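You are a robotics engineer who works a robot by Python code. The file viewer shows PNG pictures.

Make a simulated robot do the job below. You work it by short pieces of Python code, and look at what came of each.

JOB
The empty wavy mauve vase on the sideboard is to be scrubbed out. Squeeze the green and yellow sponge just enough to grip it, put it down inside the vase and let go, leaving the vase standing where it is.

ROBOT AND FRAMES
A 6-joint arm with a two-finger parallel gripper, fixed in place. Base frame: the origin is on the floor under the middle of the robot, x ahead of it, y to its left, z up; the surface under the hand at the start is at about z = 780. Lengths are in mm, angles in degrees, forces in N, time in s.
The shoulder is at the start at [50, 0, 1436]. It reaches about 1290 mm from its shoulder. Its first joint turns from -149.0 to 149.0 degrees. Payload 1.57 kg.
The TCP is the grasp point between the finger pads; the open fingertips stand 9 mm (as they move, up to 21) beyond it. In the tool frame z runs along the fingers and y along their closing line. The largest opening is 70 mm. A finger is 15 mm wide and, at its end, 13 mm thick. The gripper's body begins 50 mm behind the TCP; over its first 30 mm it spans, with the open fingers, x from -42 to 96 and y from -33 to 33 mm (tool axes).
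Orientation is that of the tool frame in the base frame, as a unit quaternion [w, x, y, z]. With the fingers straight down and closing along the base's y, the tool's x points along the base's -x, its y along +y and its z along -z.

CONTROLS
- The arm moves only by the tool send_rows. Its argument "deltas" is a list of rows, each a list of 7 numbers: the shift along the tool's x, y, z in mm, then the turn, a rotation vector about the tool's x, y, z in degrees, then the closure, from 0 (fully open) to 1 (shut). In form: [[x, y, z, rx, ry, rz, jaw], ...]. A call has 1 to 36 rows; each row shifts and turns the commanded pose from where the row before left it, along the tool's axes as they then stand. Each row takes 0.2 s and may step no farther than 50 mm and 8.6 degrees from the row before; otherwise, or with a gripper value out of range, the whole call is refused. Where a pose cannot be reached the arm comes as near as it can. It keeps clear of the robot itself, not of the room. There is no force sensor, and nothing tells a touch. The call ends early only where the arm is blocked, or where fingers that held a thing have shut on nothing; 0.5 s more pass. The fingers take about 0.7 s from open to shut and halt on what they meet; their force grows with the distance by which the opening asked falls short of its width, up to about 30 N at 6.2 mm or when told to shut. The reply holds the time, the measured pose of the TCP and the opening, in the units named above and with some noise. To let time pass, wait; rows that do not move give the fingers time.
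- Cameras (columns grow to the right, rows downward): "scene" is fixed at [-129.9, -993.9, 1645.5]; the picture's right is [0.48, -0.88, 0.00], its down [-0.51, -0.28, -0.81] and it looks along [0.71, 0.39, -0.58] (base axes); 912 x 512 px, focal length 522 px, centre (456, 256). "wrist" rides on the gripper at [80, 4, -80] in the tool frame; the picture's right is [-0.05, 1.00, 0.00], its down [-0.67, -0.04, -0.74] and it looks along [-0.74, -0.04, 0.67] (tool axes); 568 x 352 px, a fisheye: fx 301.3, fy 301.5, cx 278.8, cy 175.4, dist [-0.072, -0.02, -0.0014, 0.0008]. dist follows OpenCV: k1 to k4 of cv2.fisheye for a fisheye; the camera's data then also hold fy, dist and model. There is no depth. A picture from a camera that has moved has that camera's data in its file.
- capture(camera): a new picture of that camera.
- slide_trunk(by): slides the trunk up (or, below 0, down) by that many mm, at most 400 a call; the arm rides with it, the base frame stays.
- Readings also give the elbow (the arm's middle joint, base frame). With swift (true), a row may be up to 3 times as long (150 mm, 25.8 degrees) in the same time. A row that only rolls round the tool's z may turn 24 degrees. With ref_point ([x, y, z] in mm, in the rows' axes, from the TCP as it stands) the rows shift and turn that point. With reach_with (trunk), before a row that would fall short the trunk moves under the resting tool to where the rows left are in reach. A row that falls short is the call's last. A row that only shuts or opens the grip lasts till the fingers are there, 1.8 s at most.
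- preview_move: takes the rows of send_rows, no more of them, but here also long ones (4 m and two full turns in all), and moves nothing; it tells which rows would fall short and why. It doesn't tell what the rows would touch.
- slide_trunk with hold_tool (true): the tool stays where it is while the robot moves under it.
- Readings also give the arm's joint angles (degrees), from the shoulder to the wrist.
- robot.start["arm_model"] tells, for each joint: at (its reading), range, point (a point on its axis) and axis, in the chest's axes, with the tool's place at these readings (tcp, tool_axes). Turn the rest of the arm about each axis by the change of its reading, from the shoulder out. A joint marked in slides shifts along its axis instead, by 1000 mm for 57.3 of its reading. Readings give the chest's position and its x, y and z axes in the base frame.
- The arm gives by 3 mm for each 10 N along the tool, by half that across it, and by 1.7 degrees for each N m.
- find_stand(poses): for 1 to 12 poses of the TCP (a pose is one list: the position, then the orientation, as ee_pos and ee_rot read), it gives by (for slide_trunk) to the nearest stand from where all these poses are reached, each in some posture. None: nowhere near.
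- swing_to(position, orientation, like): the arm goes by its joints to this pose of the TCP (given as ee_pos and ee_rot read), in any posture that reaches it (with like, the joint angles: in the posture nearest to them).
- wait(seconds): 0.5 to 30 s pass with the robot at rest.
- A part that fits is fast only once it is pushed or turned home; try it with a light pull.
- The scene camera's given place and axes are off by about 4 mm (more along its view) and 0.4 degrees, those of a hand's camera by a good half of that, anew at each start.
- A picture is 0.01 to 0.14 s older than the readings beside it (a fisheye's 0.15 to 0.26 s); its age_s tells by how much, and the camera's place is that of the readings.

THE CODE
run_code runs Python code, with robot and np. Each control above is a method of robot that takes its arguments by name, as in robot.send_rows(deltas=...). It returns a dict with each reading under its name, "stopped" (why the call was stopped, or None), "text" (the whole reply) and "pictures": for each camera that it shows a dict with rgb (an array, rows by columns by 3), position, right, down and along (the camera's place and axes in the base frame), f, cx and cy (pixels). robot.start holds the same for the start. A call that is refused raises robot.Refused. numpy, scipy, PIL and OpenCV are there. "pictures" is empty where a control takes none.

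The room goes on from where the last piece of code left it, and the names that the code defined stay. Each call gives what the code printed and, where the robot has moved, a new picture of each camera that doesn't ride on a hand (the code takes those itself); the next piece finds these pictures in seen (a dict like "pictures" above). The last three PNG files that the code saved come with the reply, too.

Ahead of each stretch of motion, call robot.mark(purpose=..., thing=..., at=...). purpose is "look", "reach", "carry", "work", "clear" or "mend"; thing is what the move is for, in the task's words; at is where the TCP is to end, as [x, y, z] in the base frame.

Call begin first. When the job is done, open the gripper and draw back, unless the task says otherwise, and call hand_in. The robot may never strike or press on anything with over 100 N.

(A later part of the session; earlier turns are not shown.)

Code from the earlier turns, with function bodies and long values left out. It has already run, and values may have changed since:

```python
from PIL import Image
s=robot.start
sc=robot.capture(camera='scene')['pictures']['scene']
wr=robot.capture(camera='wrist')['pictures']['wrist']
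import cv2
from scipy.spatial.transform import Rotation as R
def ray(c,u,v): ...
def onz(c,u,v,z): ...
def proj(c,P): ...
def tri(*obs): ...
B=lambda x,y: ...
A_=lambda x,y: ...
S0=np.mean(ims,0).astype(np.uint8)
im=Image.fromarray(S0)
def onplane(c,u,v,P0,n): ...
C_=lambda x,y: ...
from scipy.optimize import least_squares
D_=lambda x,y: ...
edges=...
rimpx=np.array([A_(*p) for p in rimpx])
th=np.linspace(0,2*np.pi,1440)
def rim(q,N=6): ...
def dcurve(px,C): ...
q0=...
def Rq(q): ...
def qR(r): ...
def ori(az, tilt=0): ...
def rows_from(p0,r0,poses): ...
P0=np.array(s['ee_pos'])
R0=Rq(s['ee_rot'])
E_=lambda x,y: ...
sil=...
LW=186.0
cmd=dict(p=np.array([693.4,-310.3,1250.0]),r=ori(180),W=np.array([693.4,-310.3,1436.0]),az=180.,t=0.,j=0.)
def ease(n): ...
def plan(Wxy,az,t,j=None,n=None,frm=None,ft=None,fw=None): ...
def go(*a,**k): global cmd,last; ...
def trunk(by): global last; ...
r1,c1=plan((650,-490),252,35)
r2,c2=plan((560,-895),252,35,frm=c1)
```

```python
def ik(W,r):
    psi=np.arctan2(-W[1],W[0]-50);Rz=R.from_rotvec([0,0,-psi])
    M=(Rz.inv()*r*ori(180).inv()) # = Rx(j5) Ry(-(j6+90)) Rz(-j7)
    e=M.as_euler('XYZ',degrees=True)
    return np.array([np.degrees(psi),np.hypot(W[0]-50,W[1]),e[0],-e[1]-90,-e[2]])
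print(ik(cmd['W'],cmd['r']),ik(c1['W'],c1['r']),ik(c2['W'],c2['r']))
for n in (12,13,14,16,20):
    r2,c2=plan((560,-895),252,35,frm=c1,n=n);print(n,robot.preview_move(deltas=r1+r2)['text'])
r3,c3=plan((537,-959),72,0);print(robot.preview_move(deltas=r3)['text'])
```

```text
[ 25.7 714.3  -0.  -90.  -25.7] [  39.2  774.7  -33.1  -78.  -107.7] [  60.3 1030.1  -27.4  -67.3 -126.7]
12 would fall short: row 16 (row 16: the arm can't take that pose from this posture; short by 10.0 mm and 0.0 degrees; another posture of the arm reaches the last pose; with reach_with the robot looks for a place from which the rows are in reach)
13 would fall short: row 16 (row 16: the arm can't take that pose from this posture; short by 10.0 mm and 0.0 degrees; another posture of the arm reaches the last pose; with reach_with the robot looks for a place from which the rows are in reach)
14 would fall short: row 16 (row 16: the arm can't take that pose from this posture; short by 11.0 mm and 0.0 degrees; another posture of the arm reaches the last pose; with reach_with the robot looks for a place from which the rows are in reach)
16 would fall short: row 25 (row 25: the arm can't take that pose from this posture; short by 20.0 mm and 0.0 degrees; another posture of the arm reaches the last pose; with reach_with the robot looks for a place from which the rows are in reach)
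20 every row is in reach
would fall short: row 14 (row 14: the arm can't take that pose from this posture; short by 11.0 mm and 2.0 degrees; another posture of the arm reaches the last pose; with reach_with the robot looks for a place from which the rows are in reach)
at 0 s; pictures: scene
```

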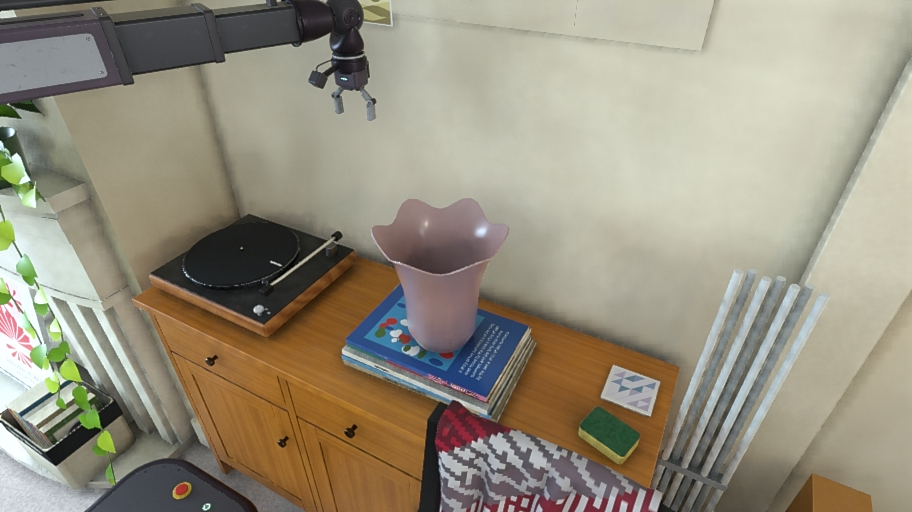

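```python
robot.mark(purpose='reach',thing='green and yellow sponge',at=[548,-929,798])
go((650,-490),252,35)
def wcap(n=4):
    cs=[robot.capture(camera='wrist')['pictures']['wrist'] for _ in range(n+1)][1:]
    c=dict(cs[-1]);c['rgb']=np.mean([x['rgb'].astype(float) for x in cs],0).astype(np.uint8)
    for k in('position','right','down','along'):c[k]=np.mean([x[k] for x in cs],0)
    return c
def overlay(c,curves,name,k=3,box=None):
    I=cv2.resize(c['rgb'],None,fx=k,fy=k,interpolation=cv2.INTER_CUBIC)
    for C in curves:
        for u,v in proj(c,C): cv2.circle(I,(int(round((u+.5)*k-.5)),int(round((v+.5)*k-.5))),1,(0,255,255),-1)
    if box:I=I[box[1]*k:box[3]*k,box[0]*k:box[2]*k]
    Image.fromarray(I).save(name)
w1=wcap();overlay(w1,[rim(q0)[::12]],'w.png')
```

```text
13 rows; time_s: 3.1
ee_pos: [614.3, -593.9, 1282.6]
ee_rot: [-0.245, -0.56, 0.771, -0.177]
width: 69.6
joint angles: [39.5, 0.0, 8.6, 8.3, -33.2, -78.0, -107.9]
elbow: [572.2, -430.0, 1435.5]
joints allow a turn about the tool's z of: [280.0, -60.0]
trunk travel left (down, up): [-931.0, 39.0]
chest position: [0.5, 1.1, 1436.0]
chest axes: [[1.0, 0.0, 0.0001], [0.0, 1.0, -0.0001], [-0.0001, 0.0001, 1.0]] 
cmd [ 617.  -591.5 1283.6] rot err [-0.1  0.2 -0. ]
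at 3 s; pictures: scene, w.png
```

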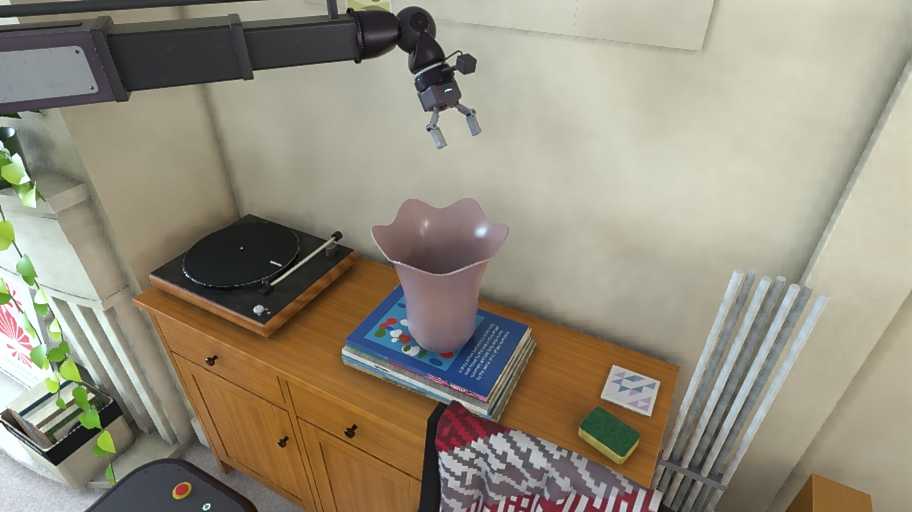

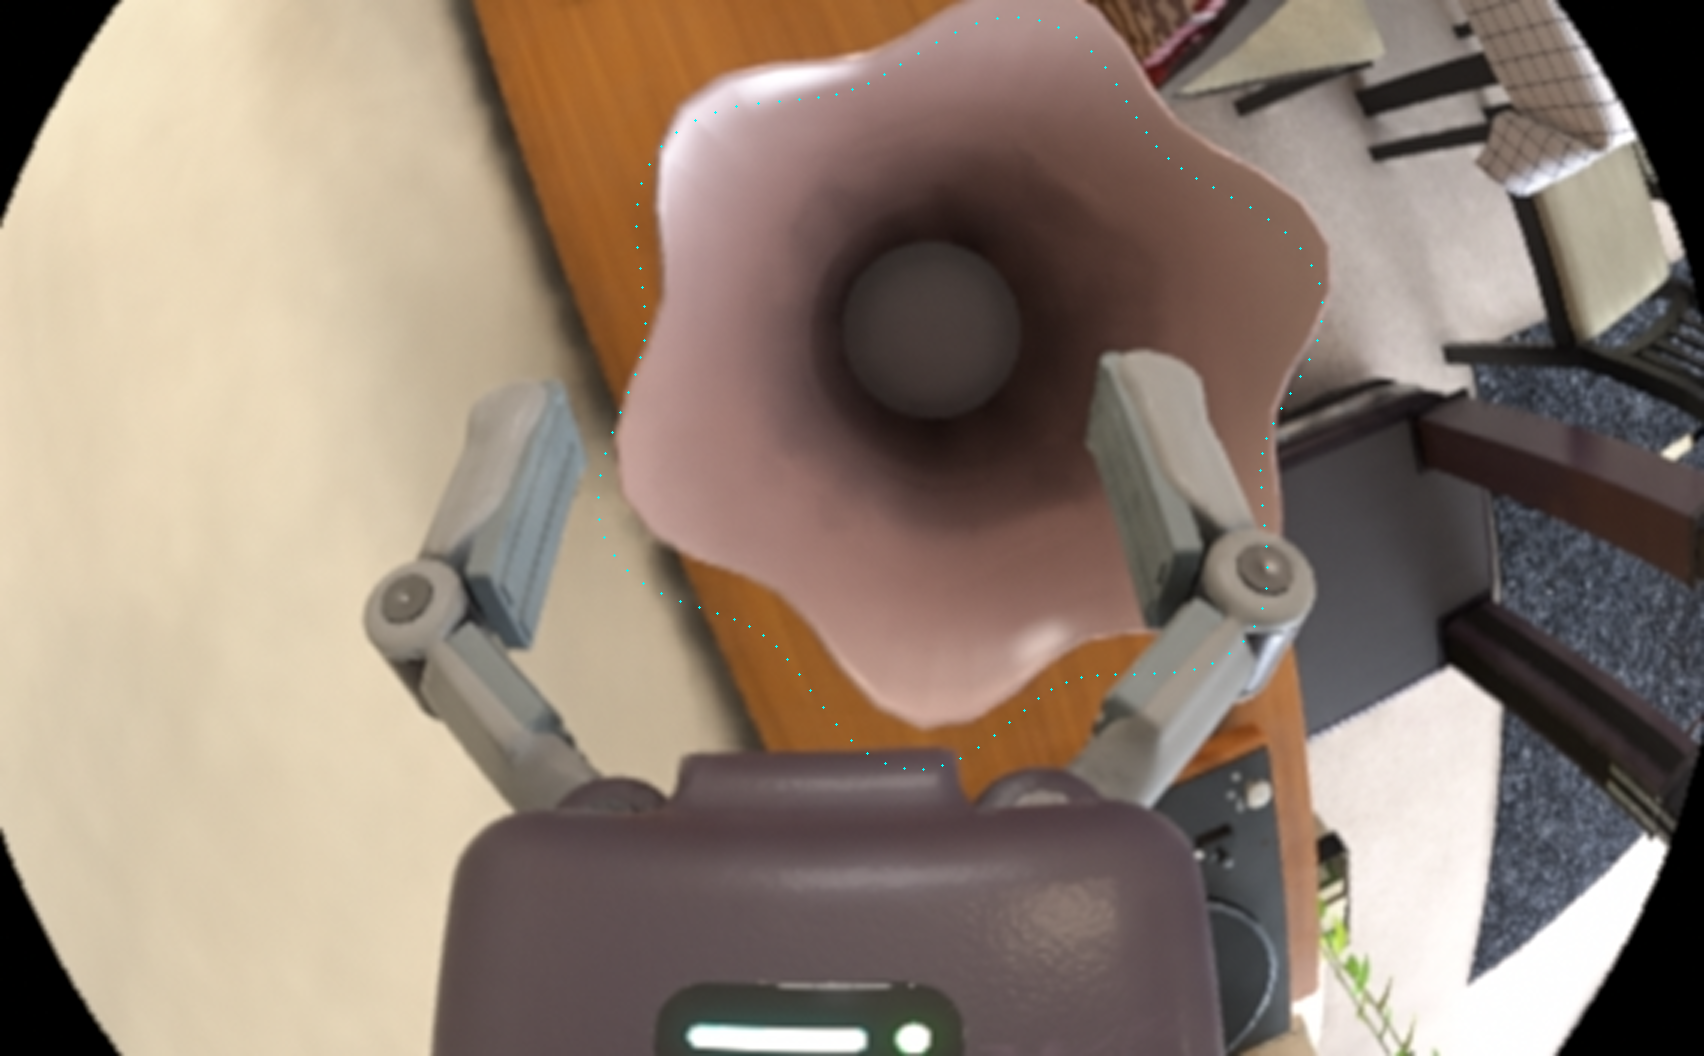

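```python
r=robot.capture(camera='wrist');print(r['text'],r['pictures']['wrist']['position'],w1['position'])
W3=lambda x,y:((x+.5)/3-.5,(y+.5)/3-.5)
rw=np.array([W3(*p) for p in [(960,3),(920,25),(880,47),(830,58),(770,63),(720,77),(680,105),(660,150),(657,210),(662,270),(657,320),(637,370),(617,435),(624,490),(660,538),(720,565),(780,595),(815,630),(840,668),(880,708),(925,726),(975,718),(1025,688),(1060,655),(1100,636),(1140,632),(1281,510),(1276,460),(1280,405),(1305,350),(1328,295),(1328,245),(1300,200),(1250,165),(1200,138),(1160,100),(1130,55),(1090,5)]])
f=least_squares(lambda q:np.r_[dcurve(rimpx+q[7:9],proj(sc,rim(q[:7]))),dcurve(rw,proj(w1,rim(q[:7]))),q[7:9]*0.3],[*(q0+[-8,-10,0,0,0,0,0]),0,0])
qv=f.x[:7];print(f.cost,f.x,np.degrees(qv[6]))
for z in (835,850):
    T=np.array([onz(w1,*W3(*p),z) for p in [(843,330),(1021,330),(932,241),(932,419)]]);print(T.mean(0),np.linalg.norm(T[0]-T[1]))
overlay(w1,[rim(qv)[::12]],'w.png',k=2);overlay(wr,[rim(qv)[::6]],'a.png',k=5,box=(0,0,150,120))
```

```text
taken [ 604.5 -610.4 1394.3] [ 604.5 -610.4 1394.3]
7.836816648146706 [ 569.2 -588.  1108.9  117.8    7.7   12.1    1.1    2.9    2.9] 60.375878205002124
[ 567.2 -590.3  835. ] 110.99951178074834
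[ 568.2 -590.9  850. ] 108.02258941938366
at 3 s; pictures: w.png, a.png
```

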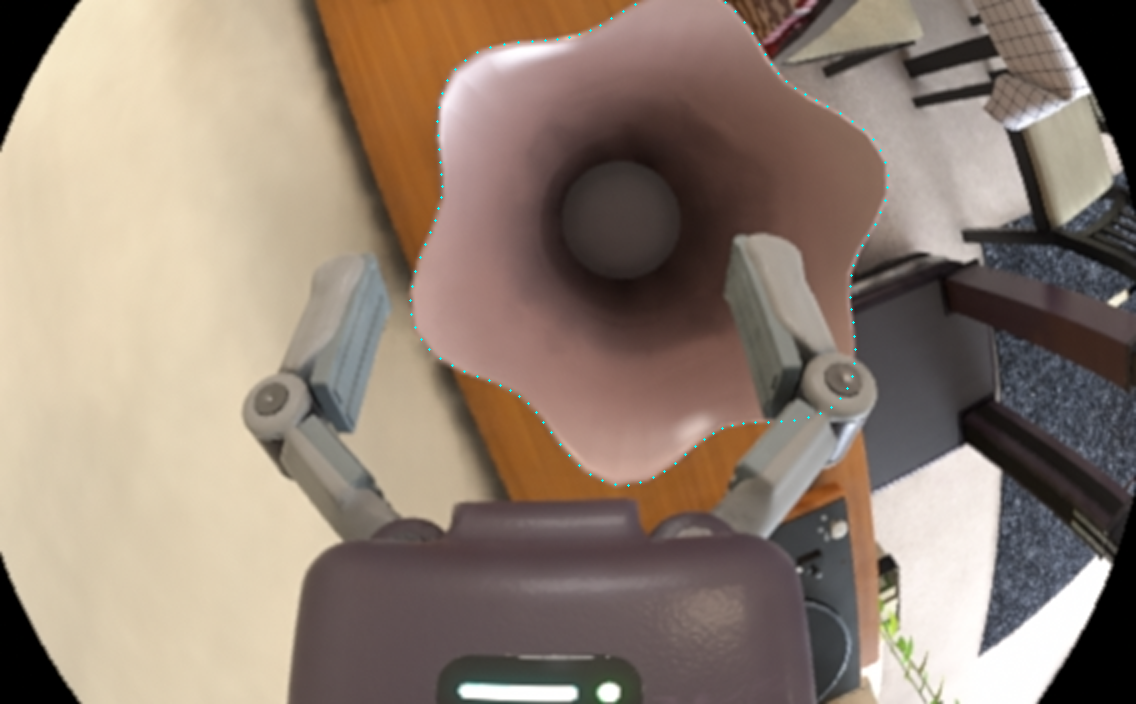

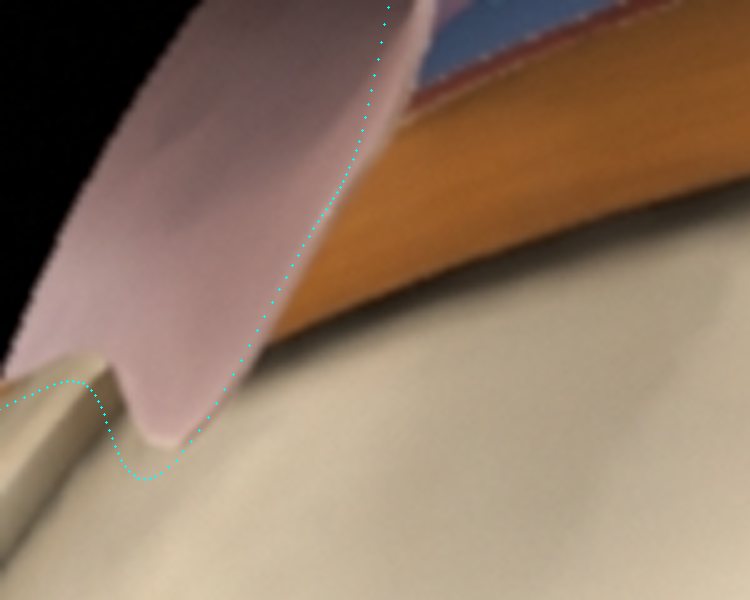

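```python
s1=dict(seen['scene']) if 'scene' in seen else robot.capture(camera='scene')['pictures']['scene'];l1=last
rows,_=plan((531,-900),252,35,n=20);t=robot.preview_move(deltas=rows)['text'];print(t)
if 'every row' in t:
    go((531,-900),252,35,n=20);l2=last
    w2=wcap(1);overlay(w2,[rim(qv)[::12]],'w.png');print(w2['position'])
```

```text
every row is in reach
20 rows; time_s: 7.5
ee_pos: [498.2, -999.5, 1283.8]
ee_rot: [-0.242, -0.561, 0.772, -0.175]
width: 69.6
joint angles: [61.9, 0.0, 15.6, 15.4, -26.7, -66.8, -128.2]
elbow: [481.7, -811.4, 1434.7]
joints allow a turn about the tool's z of: [300.0, -40.0]
trunk travel left (down, up): [-931.0, 39.0]
chest position: [0.4, 0.7, 1436.0]
chest axes: [[1.0, 0.0, 0.0001], [0.0, 1.0, 0.0002], [-0.0001, -0.0002, 1.0]] 
cmd [  498.  -1001.5  1283.6] rot err [-0.1 -0.2 -0. ]
[  487.8 -1018.7  1394.8]
at 8 s; pictures: scene, w.png
```

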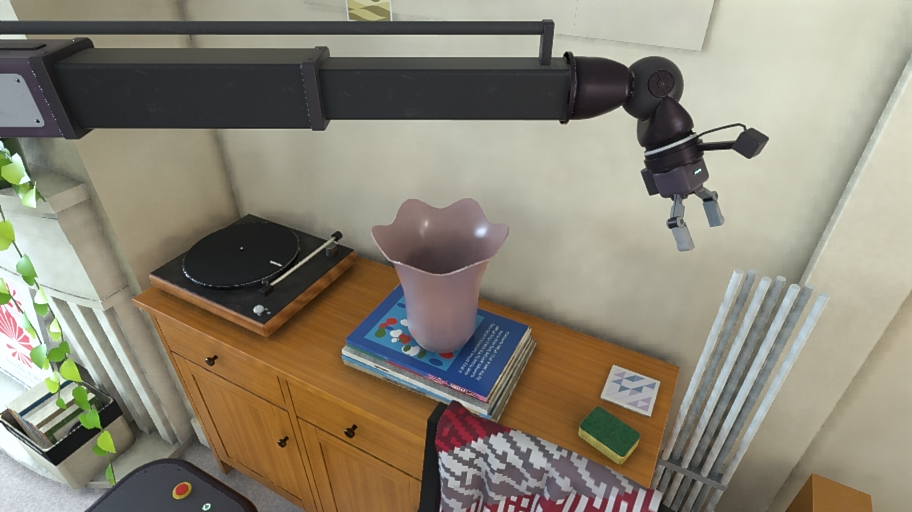

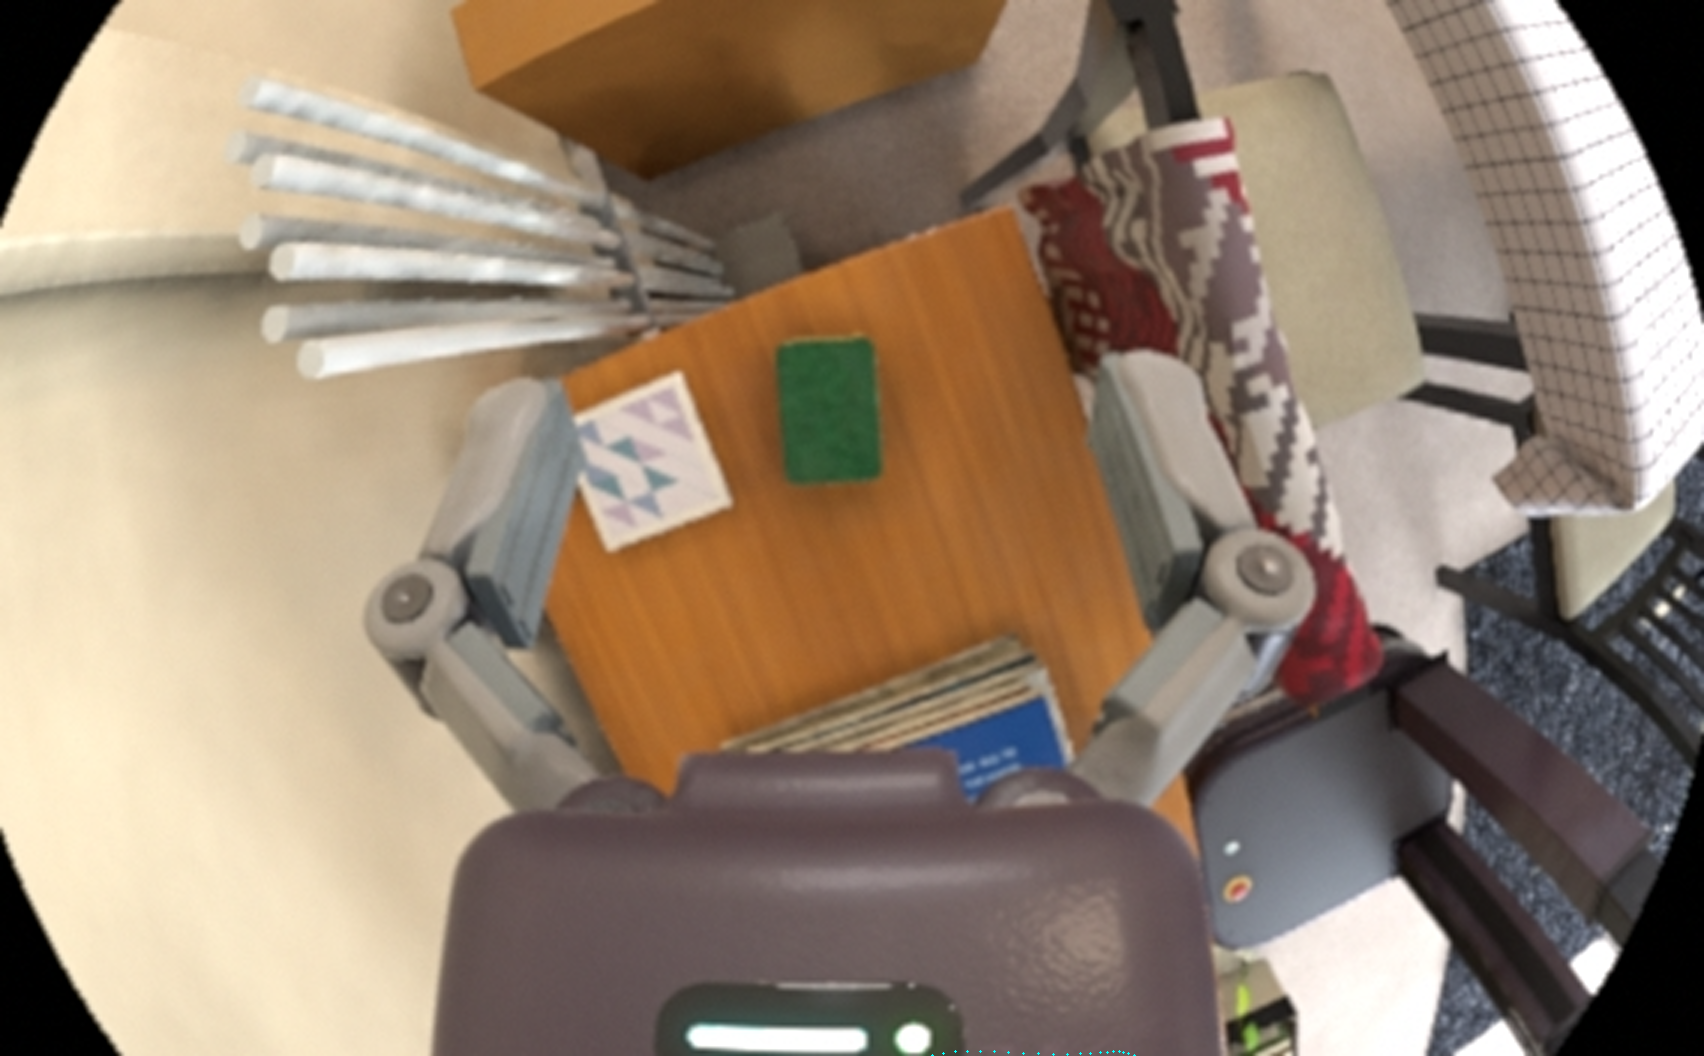

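```python
s2=dict(seen['scene'])
print('card',tri((sc,*B(805,533)),(w2,*W3(681,373))),tri((sc,*B(403,382)),(w2,*W3(733,504))),tri((sc,*B(507,118)),(w2,*W3(610,551))))
print('card w',[onz(w2,*W3(*p),783) for p in [(681,373),(733,504),(610,551)]])
print('sponge w',[onz(w2,*W3(*p),808) for p in [(776,343),(875,338),(883,480),(785,485)]])
print('mag',tri((sc,*A_(780,1085)),(w2,*W3(1044,697))))
print('throw',tri((sc,*C_(1325,650)),(w2,*W3(1185,122))))
for z in (950,1000,1030):print(z,[onz(w2,*W3(*p),z) for p in [(1305,708),(1380,665),(1185,122)]],onz(sc,*C_(320,200),z))
print('edge',onz(w2,*W3(1012,208),780))
print(proj(sc,[np.array(l2['ee_pos']),np.array(l2['ee_pos'])-Rq(l2['ee_rot']).apply([0,0,186]),l2['elbow']]))
g=lambda I:Image.fromarray((255*(I/255.)**0.6).astype(np.uint8))
g(s2['rgb']).crop((500,10,790,260)).resize((1450,1250),Image.LANCZOS).save('a.png')
Image.fromarray(w2['rgb']).crop((380,150,520,270)).resize((1120,960),Image.LANCZOS).save('b.png')
```

```text
card (array([  616. , -1024.3,   796.9]), [3.8, 3.8]) (array([ 617.3, -926.1,  792.3]), [5.0, 5.0]) (array([ 712.2, -926.6,  798.5]), [5.1, 5.1])
card w [array([  618.9, -1028.3,   783. ]), array([ 618.7, -929.8,  783. ]), array([ 717.2, -929.4,  783. ])]
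sponge w [array([  547.5, -1023.3,   808. ]), array([  486.3, -1003.7,   808. ]), array([ 513.8, -914. ,  808. ]), array([ 575.8, -933.3,  808. ])]
mag (array([ 460.9, -741.5,  853. ]), [5.8, 5.8])
throw (array([  316.6, -1051.1,  1009.8]), [8.4, 8.4])
950 [array([ 311. , -721.5,  950. ]), array([ 251.4, -725.6,  950. ]), array([  289.8, -1065.8,   950. ])] [ 360.5 -723.5  950. ]
1000 [array([ 330.9, -754.9, 1000. ]), array([ 277.9, -758.6, 1000. ]), array([  312.1, -1060.5,  1000. ])] [ 325.2 -742.9 1000. ]
1030 [array([ 342.8, -774.9, 1030. ]), array([ 293.9, -778.3, 1030. ]), array([  325.4, -1057.3,  1030. ])] [ 304.1 -754.6 1030. ]
edge [  365.3 -1057.3   780. ]
[[697.4 233.8]
 [647.4  93. ]
 [564.4  95.1]]
at 8 s; pictures: a.png, b.png
```

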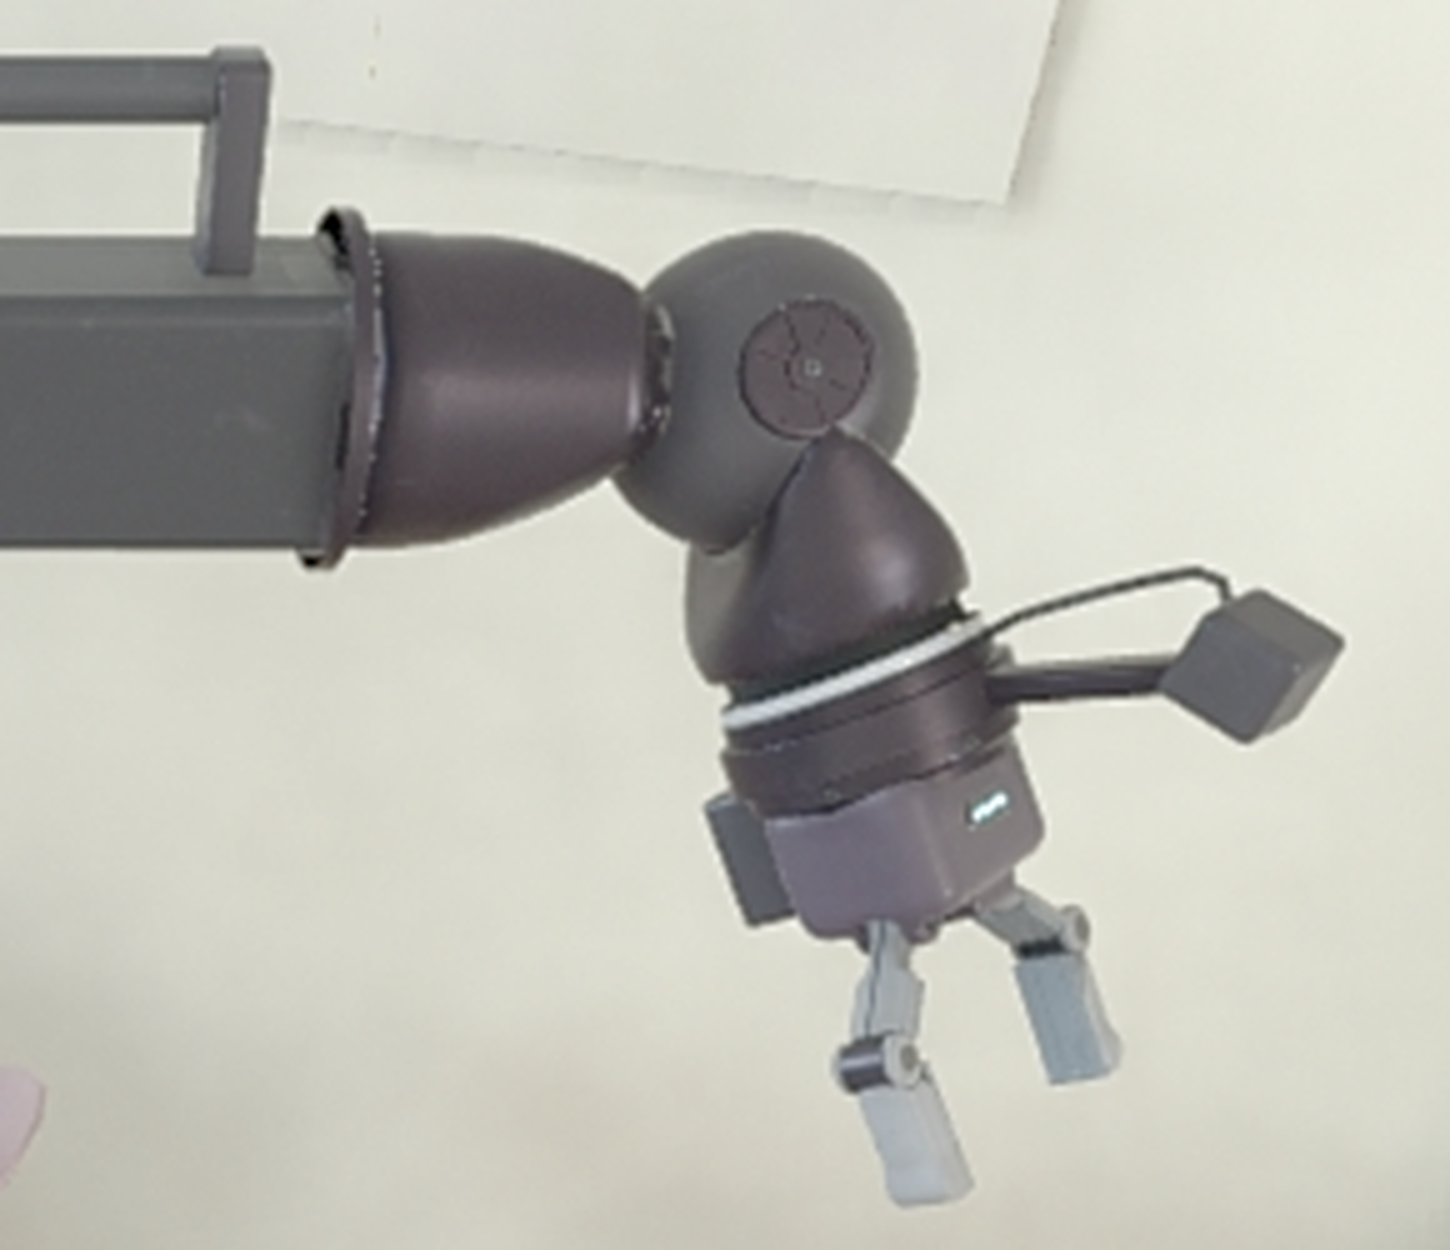

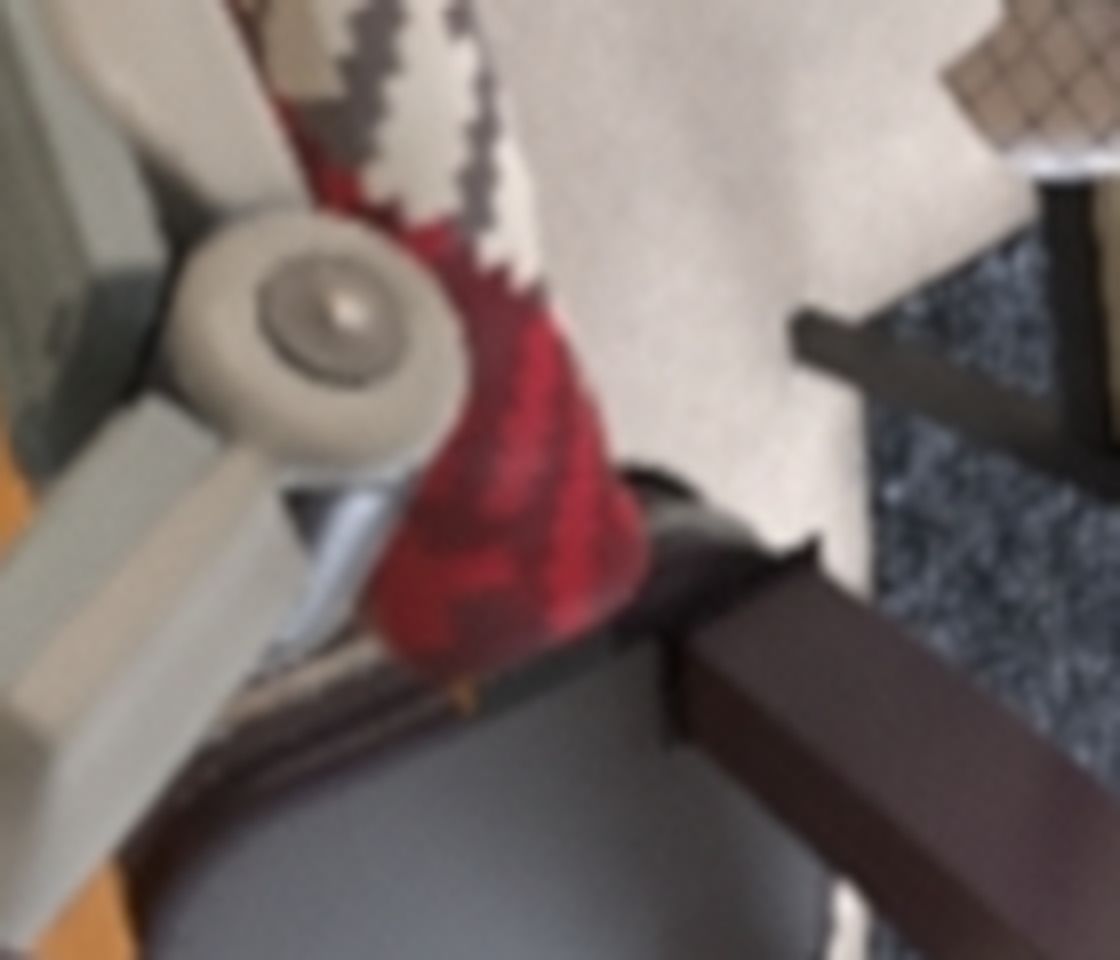

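```python
l3=trunk(-400);w3=wcap(1);overlay(w3,[],'w.png');print(w3['position'])
```

```text
time_s: 12.4
ee_pos: [497.9, -1002.0, 883.1]
ee_rot: [-0.244, -0.56, 0.772, -0.176]
width: 69.6
joint angles: [61.9, 0.0, 15.6, 15.4, -26.9, -66.7, -128.1]
elbow: [483.6, -809.9, 1034.6]
trunk travel left (down, up): [-531.0, 439.0]
chest position: [0.3, -0.2, 1035.2]
chest axes: [[1.0, 0.0, 0.0001], [0.0, 1.0, 0.0001], [-0.0001, -0.0001, 1.0]] 
cmd [  498.  -1001.5   883.6]
[  486.9 -1017.9   993.6]
at 12 s; pictures: scene, w.png
```

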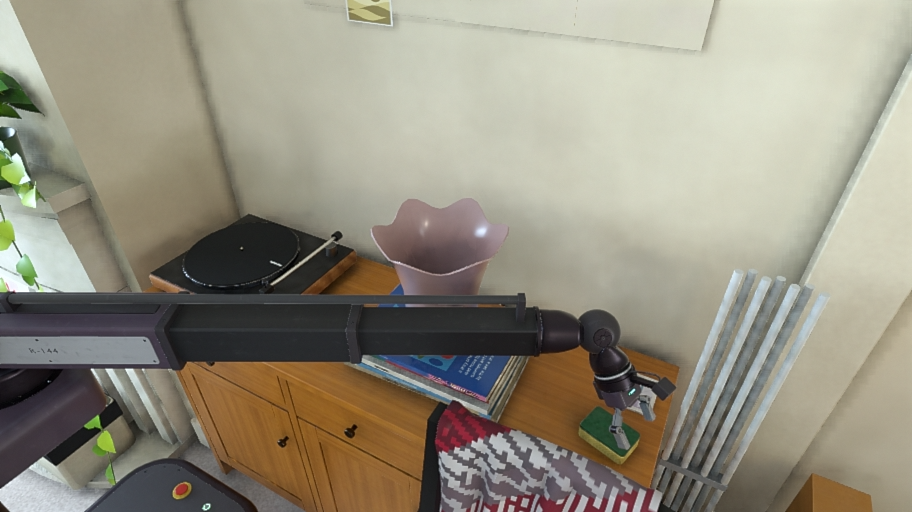

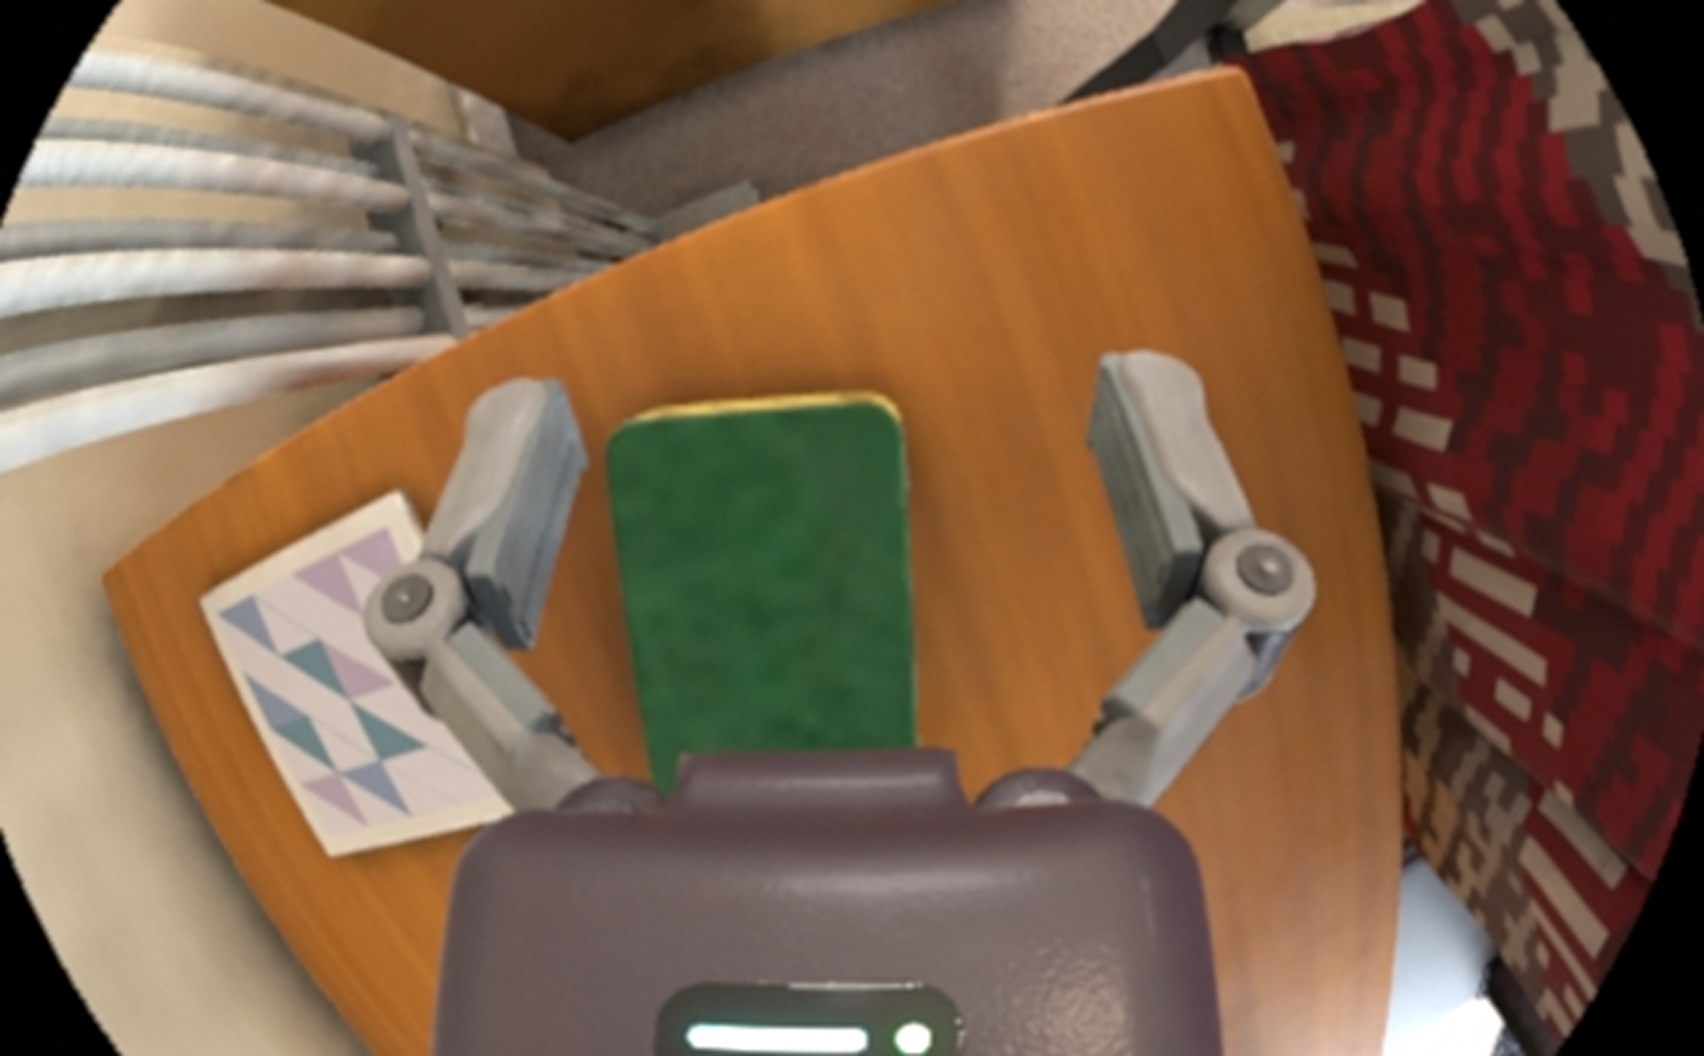

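```python
s3=dict(seen['scene'])
o=Image.new('RGB',(1800,600))
g(S0).crop((316,-14,376,46)).resize((600,600),Image.BICUBIC).save('t.jpg',quality=95);o.paste(Image.open('t.jpg'),(0,0))
o.paste(g(s2['rgb']).crop((617,53,687,123)).resize((600,600),Image.BICUBIC),(600,0))
o.paste(g(s3['rgb']).crop((570,300,630,360)).resize((600,600),Image.BICUBIC),(1200,0));o.save('a.png')
Image.fromarray(w3['rgb']).crop((150,105,410,270)).resize((1820,1155),Image.BICUBIC).save('b.png')
g(s3['rgb']).crop((570,370,690,470)).resize((1200,1000),Image.BICUBIC).save('c.png')
for a,b in [((681,373),(399,490)),((610,551),(332,857)),((1012,208),(1243,65))]:
    print(tri((w2,*W3(*a)),(w3,*W3(*b))))
```

```text
(array([  620. , -1026.3,   777.8]), [2.1, 2.1])
(array([ 716.8, -926.9,  781.4]), [2.5, 2.5])
(array([  363.3, -1055.8,   772.8]), [2.0, 2.0])
at 12 s; pictures: a.png, b.png, c.png
```

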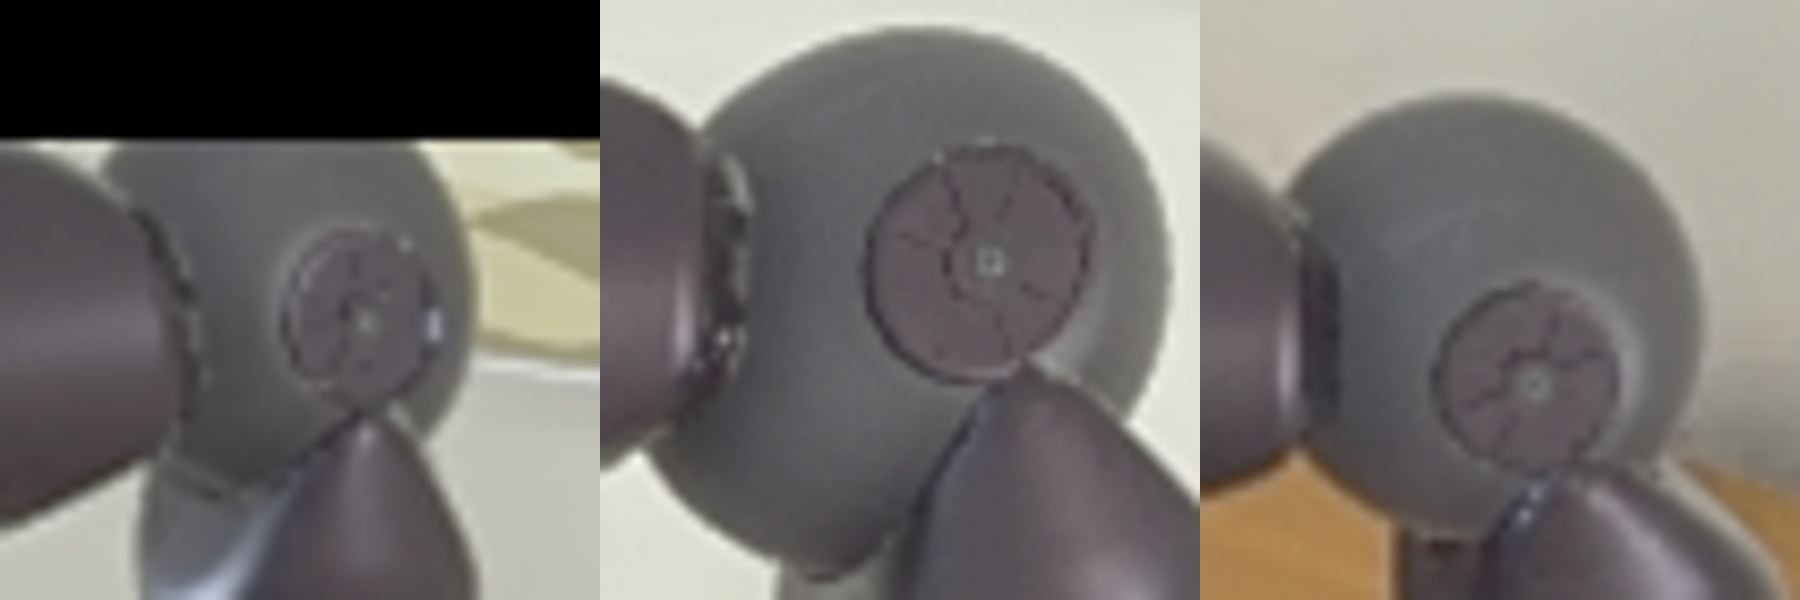

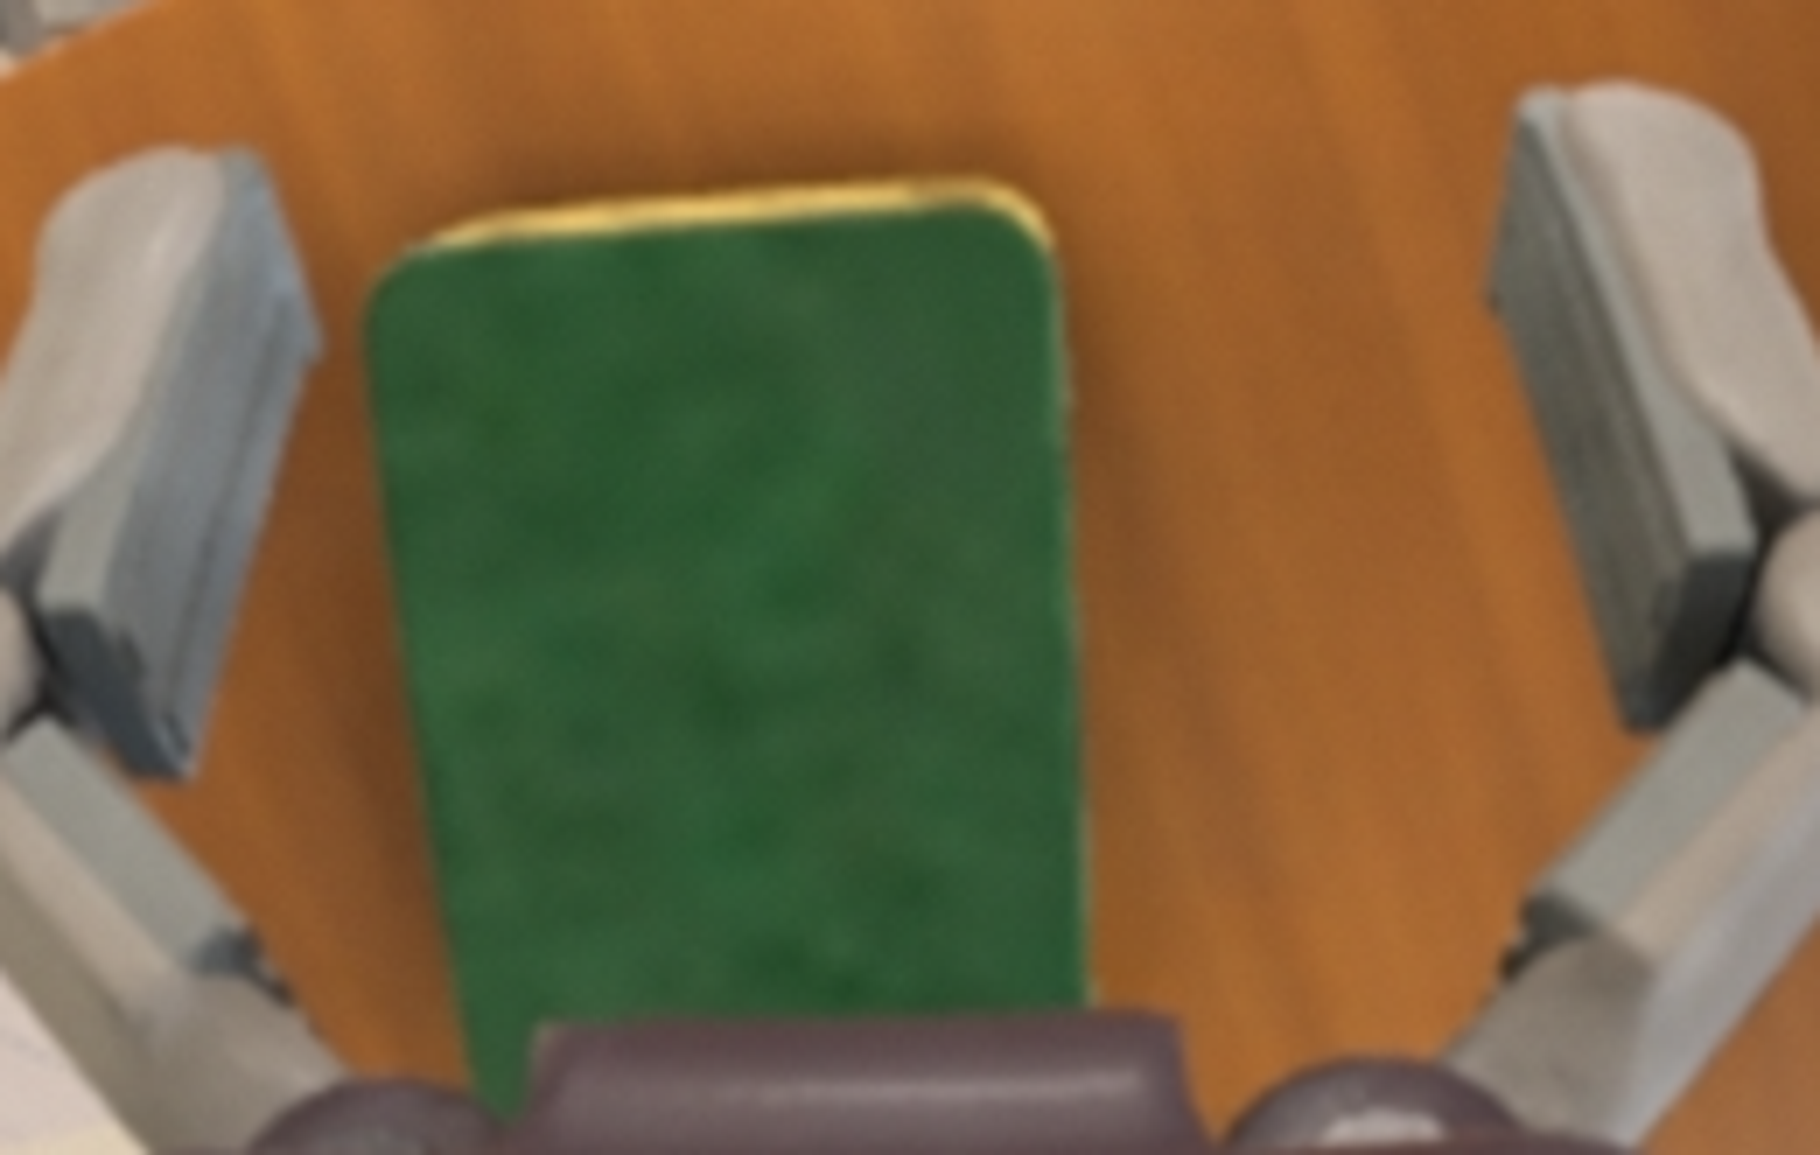

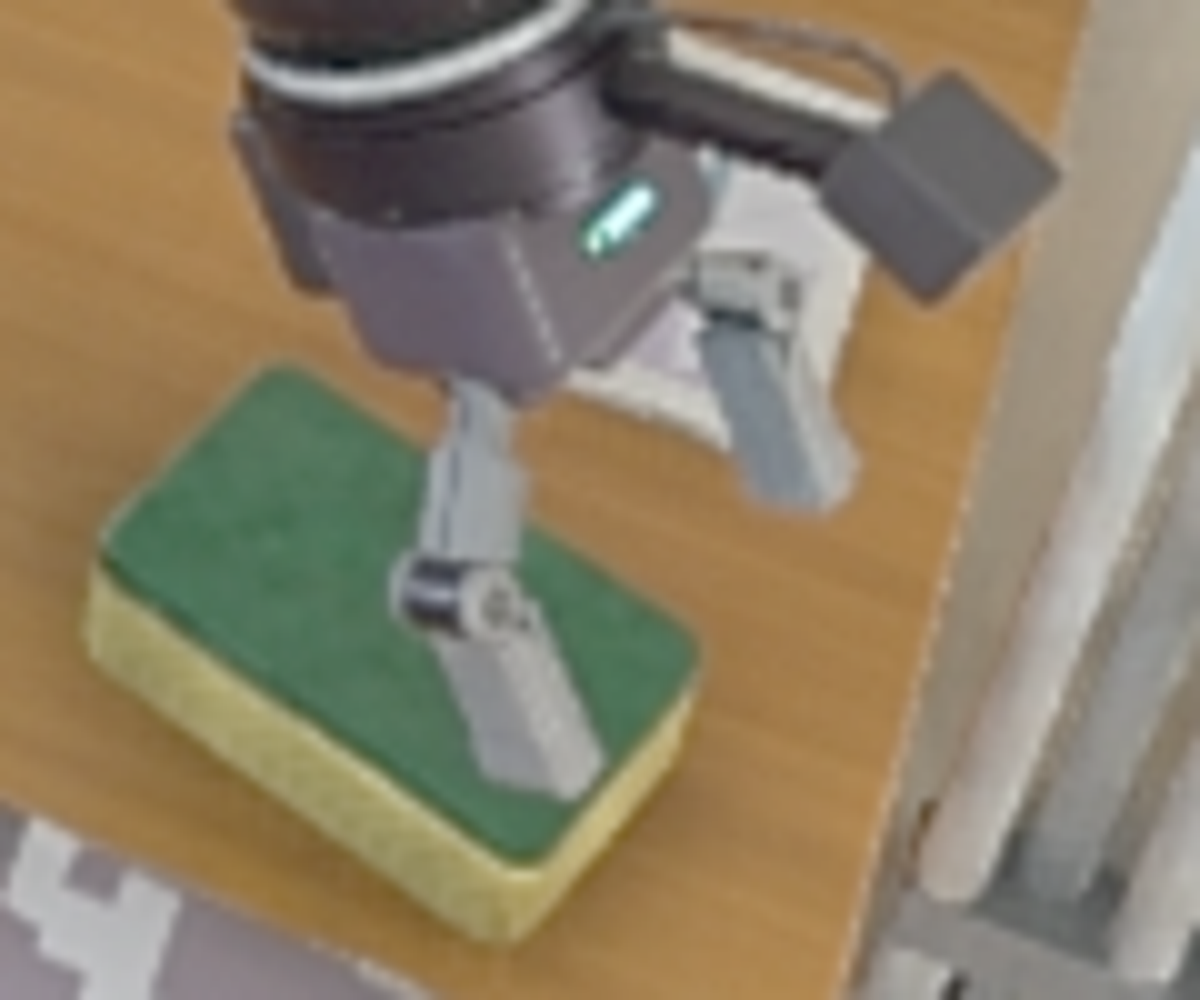

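```python
cr=lambda x0,y0,k:(lambda x,y:(x0+x/k-.5,y0+y/k-.5))
def adj(c,e):
    M=np.stack([c['right'],c['down'],c['along']],1);M2=M@R.from_rotvec(e[3:6],degrees=True).as_matrix()
    d=dict(c);d['position']=c['position']+M@e[:3];d['right'],d['down'],d['along']=M2.T;return d
def T(l,p): return np.array(l['ee_pos'])+Rq(l['ee_rot']).apply(p)
def cap(l,c):
    j=l['joint angles'];return T(l,[0,0,-LW])+R.from_euler('ZX',[-j[0],j[4]],degrees=True).apply([0,-c,0])
F=cr(150,105,7);G2=cr(500,10,5);G3=cr(570,370,10)
spec=dict(sc=([0]*6,[4,4,8,.4,.4,.4]),wm=([0]*6,[2.5,2.5,3,.25,.25,.25]),
 e0=([0]*6,[.5]*3+[.1]*3),e1=([0]*6,[2.5]*3+[.25]*3),e2=([0]*6,[2.5]*3+[.25]*3),e3=([0]*6,[.6]*3+[.1]*3),
 cap=([37],[5]),kn=([9,43,-27],[3,3,3]),pad=([7.5,9,-22,34.8],[.7,1,5,.3]),card=([618,-1028,618,-928,717,-928,717,-1028,785],[20]*9),tab=([365,-1056,785,-1056,780],[20]*5),
 sp=([531,-968,-108,65,94,808],[20]*6),v=(list(qv),[20]*7))
def unpack(x):
    o={};i=0
    for k,(m,sg) in spec.items():o[k]=x[i:i+len(m)];i+=len(m)
    return o
def spres(c,P,pts,side,z=None):
    cx,cy,a,w,L,zt=P['sp'];u=np.array([np.cos(np.radians(a)),np.sin(np.radians(a)),0]);n=np.array([-u[1],u[0],0]);C=np.array([cx,cy,zt if z is None else z])
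    m,d={'far':(C+n*w/2,u),'near':(C-n*w/2,u),'right':(C+u*L/2,n),'left':(C-u*L/2,n)}[side]
    N=np.cross(m-c['position'],d);N/=np.linalg.norm(N)
    return [c['f']*ray(c,*p)[1]@N for p in pts]
extra=[]
def res(x,show=False):
    P=unpack(x);o={}
    S=adj(sc,P['sc']);Wc=[adj(adj(c,P['wm']),P['e%d'%i]) for i,c in enumerate((wr,w1,w2,w3))];Wt=adj(w3,P['wm'])
    pr=lambda c,X,px:(proj(c,X)-np.array(px)).ravel()
    o['cap']=pr(S,[cap(l,P['cap'][0]) for l in (s,l2,l3)],[(352,17.5),(662,83.07),(603,338)])
    k=P['kn'];K=[k,k*[1,-1,1]]
    o['kn']=np.r_[pr(S,T(l2,K),[G2(908,1057),G2(1078,928)])*.6,pr(S,T(l3,K),[G3(497,606),G3(788,293)])*2,pr(Wt,T(l3,K),[W3(1266,568),W3(405,598)])]
    a,z1,z2,h=P['pad']
    o['pad']=pr(Wt,T(l3,[[sx*a,sy*h,z] for sy in(-1,1) for z in(z1,z2) for sx in(1,-1)]),[F(*p) for p in[(255,152),(322,352),(97,612),(192,775),(1518,98),(1486,295),(1695,555),(1622,730)]])
    c=P['card'];Cd=np.c_[c[:8].reshape(4,2),[c[8]]*4]
    o['card']=np.r_[pr(S,Cd,[B(805,526),B(403,377),B(507,118),B(885,252)]),pr(Wc[2],Cd[:3],[W3(681,373),W3(733,504),W3(610,551)]),pr(Wc[3],Cd[[0,2,3]],[W3(392,492),W3(332,857),W3(200,600)])]
    t=P['tab'];Tb=np.c_[t[:4].reshape(2,2),[t[4]]*2]
    o['tab']=np.r_[pr(S,Tb[1],B(1037,135)),pr(Wc[2],Tb[0],W3(1012,208)),pr(Wc[3],Tb,[W3(1243,65),W3(102,576)])]
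    o['sp']=2*np.concatenate([spres(S,P,[D_(*p) for p in v],k.rstrip('b'),t[4] if k.endswith('b') else None) for k,v in edges.items()]+
      [spres(Wc[3],P,[F(*p) for p in v],k) for k,v in dict(far=[(368,370),(402,640),(457,1000)],near=[(1055,300),(1073,640),(1087,980)],right=[(480,243),(720,222),(950,205)]).items()]+
      [spres(Wc[3],P,[F(560,205),F(920,175)],'right',t[4])]+
      [spres(Wc[2],P,[W3(*p) for p in v],k) for k,v in dict(far=[(777,360),(784,470)],near=[(876,355),(882,465)],left=[(830,483)],right=[(825,341)]).items()])
    Rm=rim(P['v'])
    o['v']=np.r_[dcurve(rimpx,proj(S,Rm)),dcurve(rw,proj(Wc[1],Rm)),dcurve(np.array([cr(0,0,5)(*p) for p in[(170,447),(140,425),(105,358),(50,358),(215,420),(270,340),(340,210),(410,110),(435,20)]]),proj(Wc[0],Rm))*.7]
    for i,fn in enumerate(extra):o['x%d'%i]=fn(P,S)
    o['prior']=np.concatenate([(P[k]-np.array(m))/np.array(sg) for k,(m,sg) in spec.items()])*.7
    if show:
        for k,v in o.items():print(k,'rms %.2f max %.2f'%(np.sqrt(np.mean(v**2)),abs(v).max()))
    return np.concatenate(list(o.values()))
def solve():
    global P
    f=least_squares(res,np.concatenate([np.array(m,float) for m,_ in spec.values()]),max_nfev=25);P=unpack(f.x);res(f.x,True)
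    for k,v in P.items():print(k,np.round(v,2).tolist())
solve()
```

```text
cap rms 0.60 max 0.80
kn rms 0.36 max 0.65
pad rms 1.28 max 2.13
card rms 0.24 max 0.62
tab rms 0.21 max 0.37
sp rms 0.59 max 1.53
v rms 0.46 max 1.23
prior rms 0.37 max 1.12
sc [-2.75, 1.97, 3.65, -0.26, 0.12, 0.03]
wm [-0.47, 2.46, 1.55, -0.25, -0.03, 0.06]
e0 [-0.19, 0.25, 0.0, -0.03, 0.0, -0.07]
e1 [1.36, 2.82, 2.47, -0.04, 0.09, 0.0]
e2 [0.55, 1.21, 0.21, -0.12, 0.07, -0.09]
e3 [-0.69, 0.28, -0.61, -0.08, -0.11, 0.04]
cap [36.9]
kn [7.25, 45.79, -27.69]
pad [7.18, 7.4, -24.68, 35.23]
card [622.52, -1021.33, 620.84, -921.59, 719.53, -921.62, 719.79, -1020.83, 782.31]
tab [367.57, -1049.75, 788.25, -1050.02, 775.46]
sp [533.59, -960.39, -106.91, 64.58, 94.72, 804.66]
v [570.68, -580.14, 1104.39, 118.56, 7.84, 11.86, 1.05]
at 12 s; pictures: none, as the robot has not moved
```

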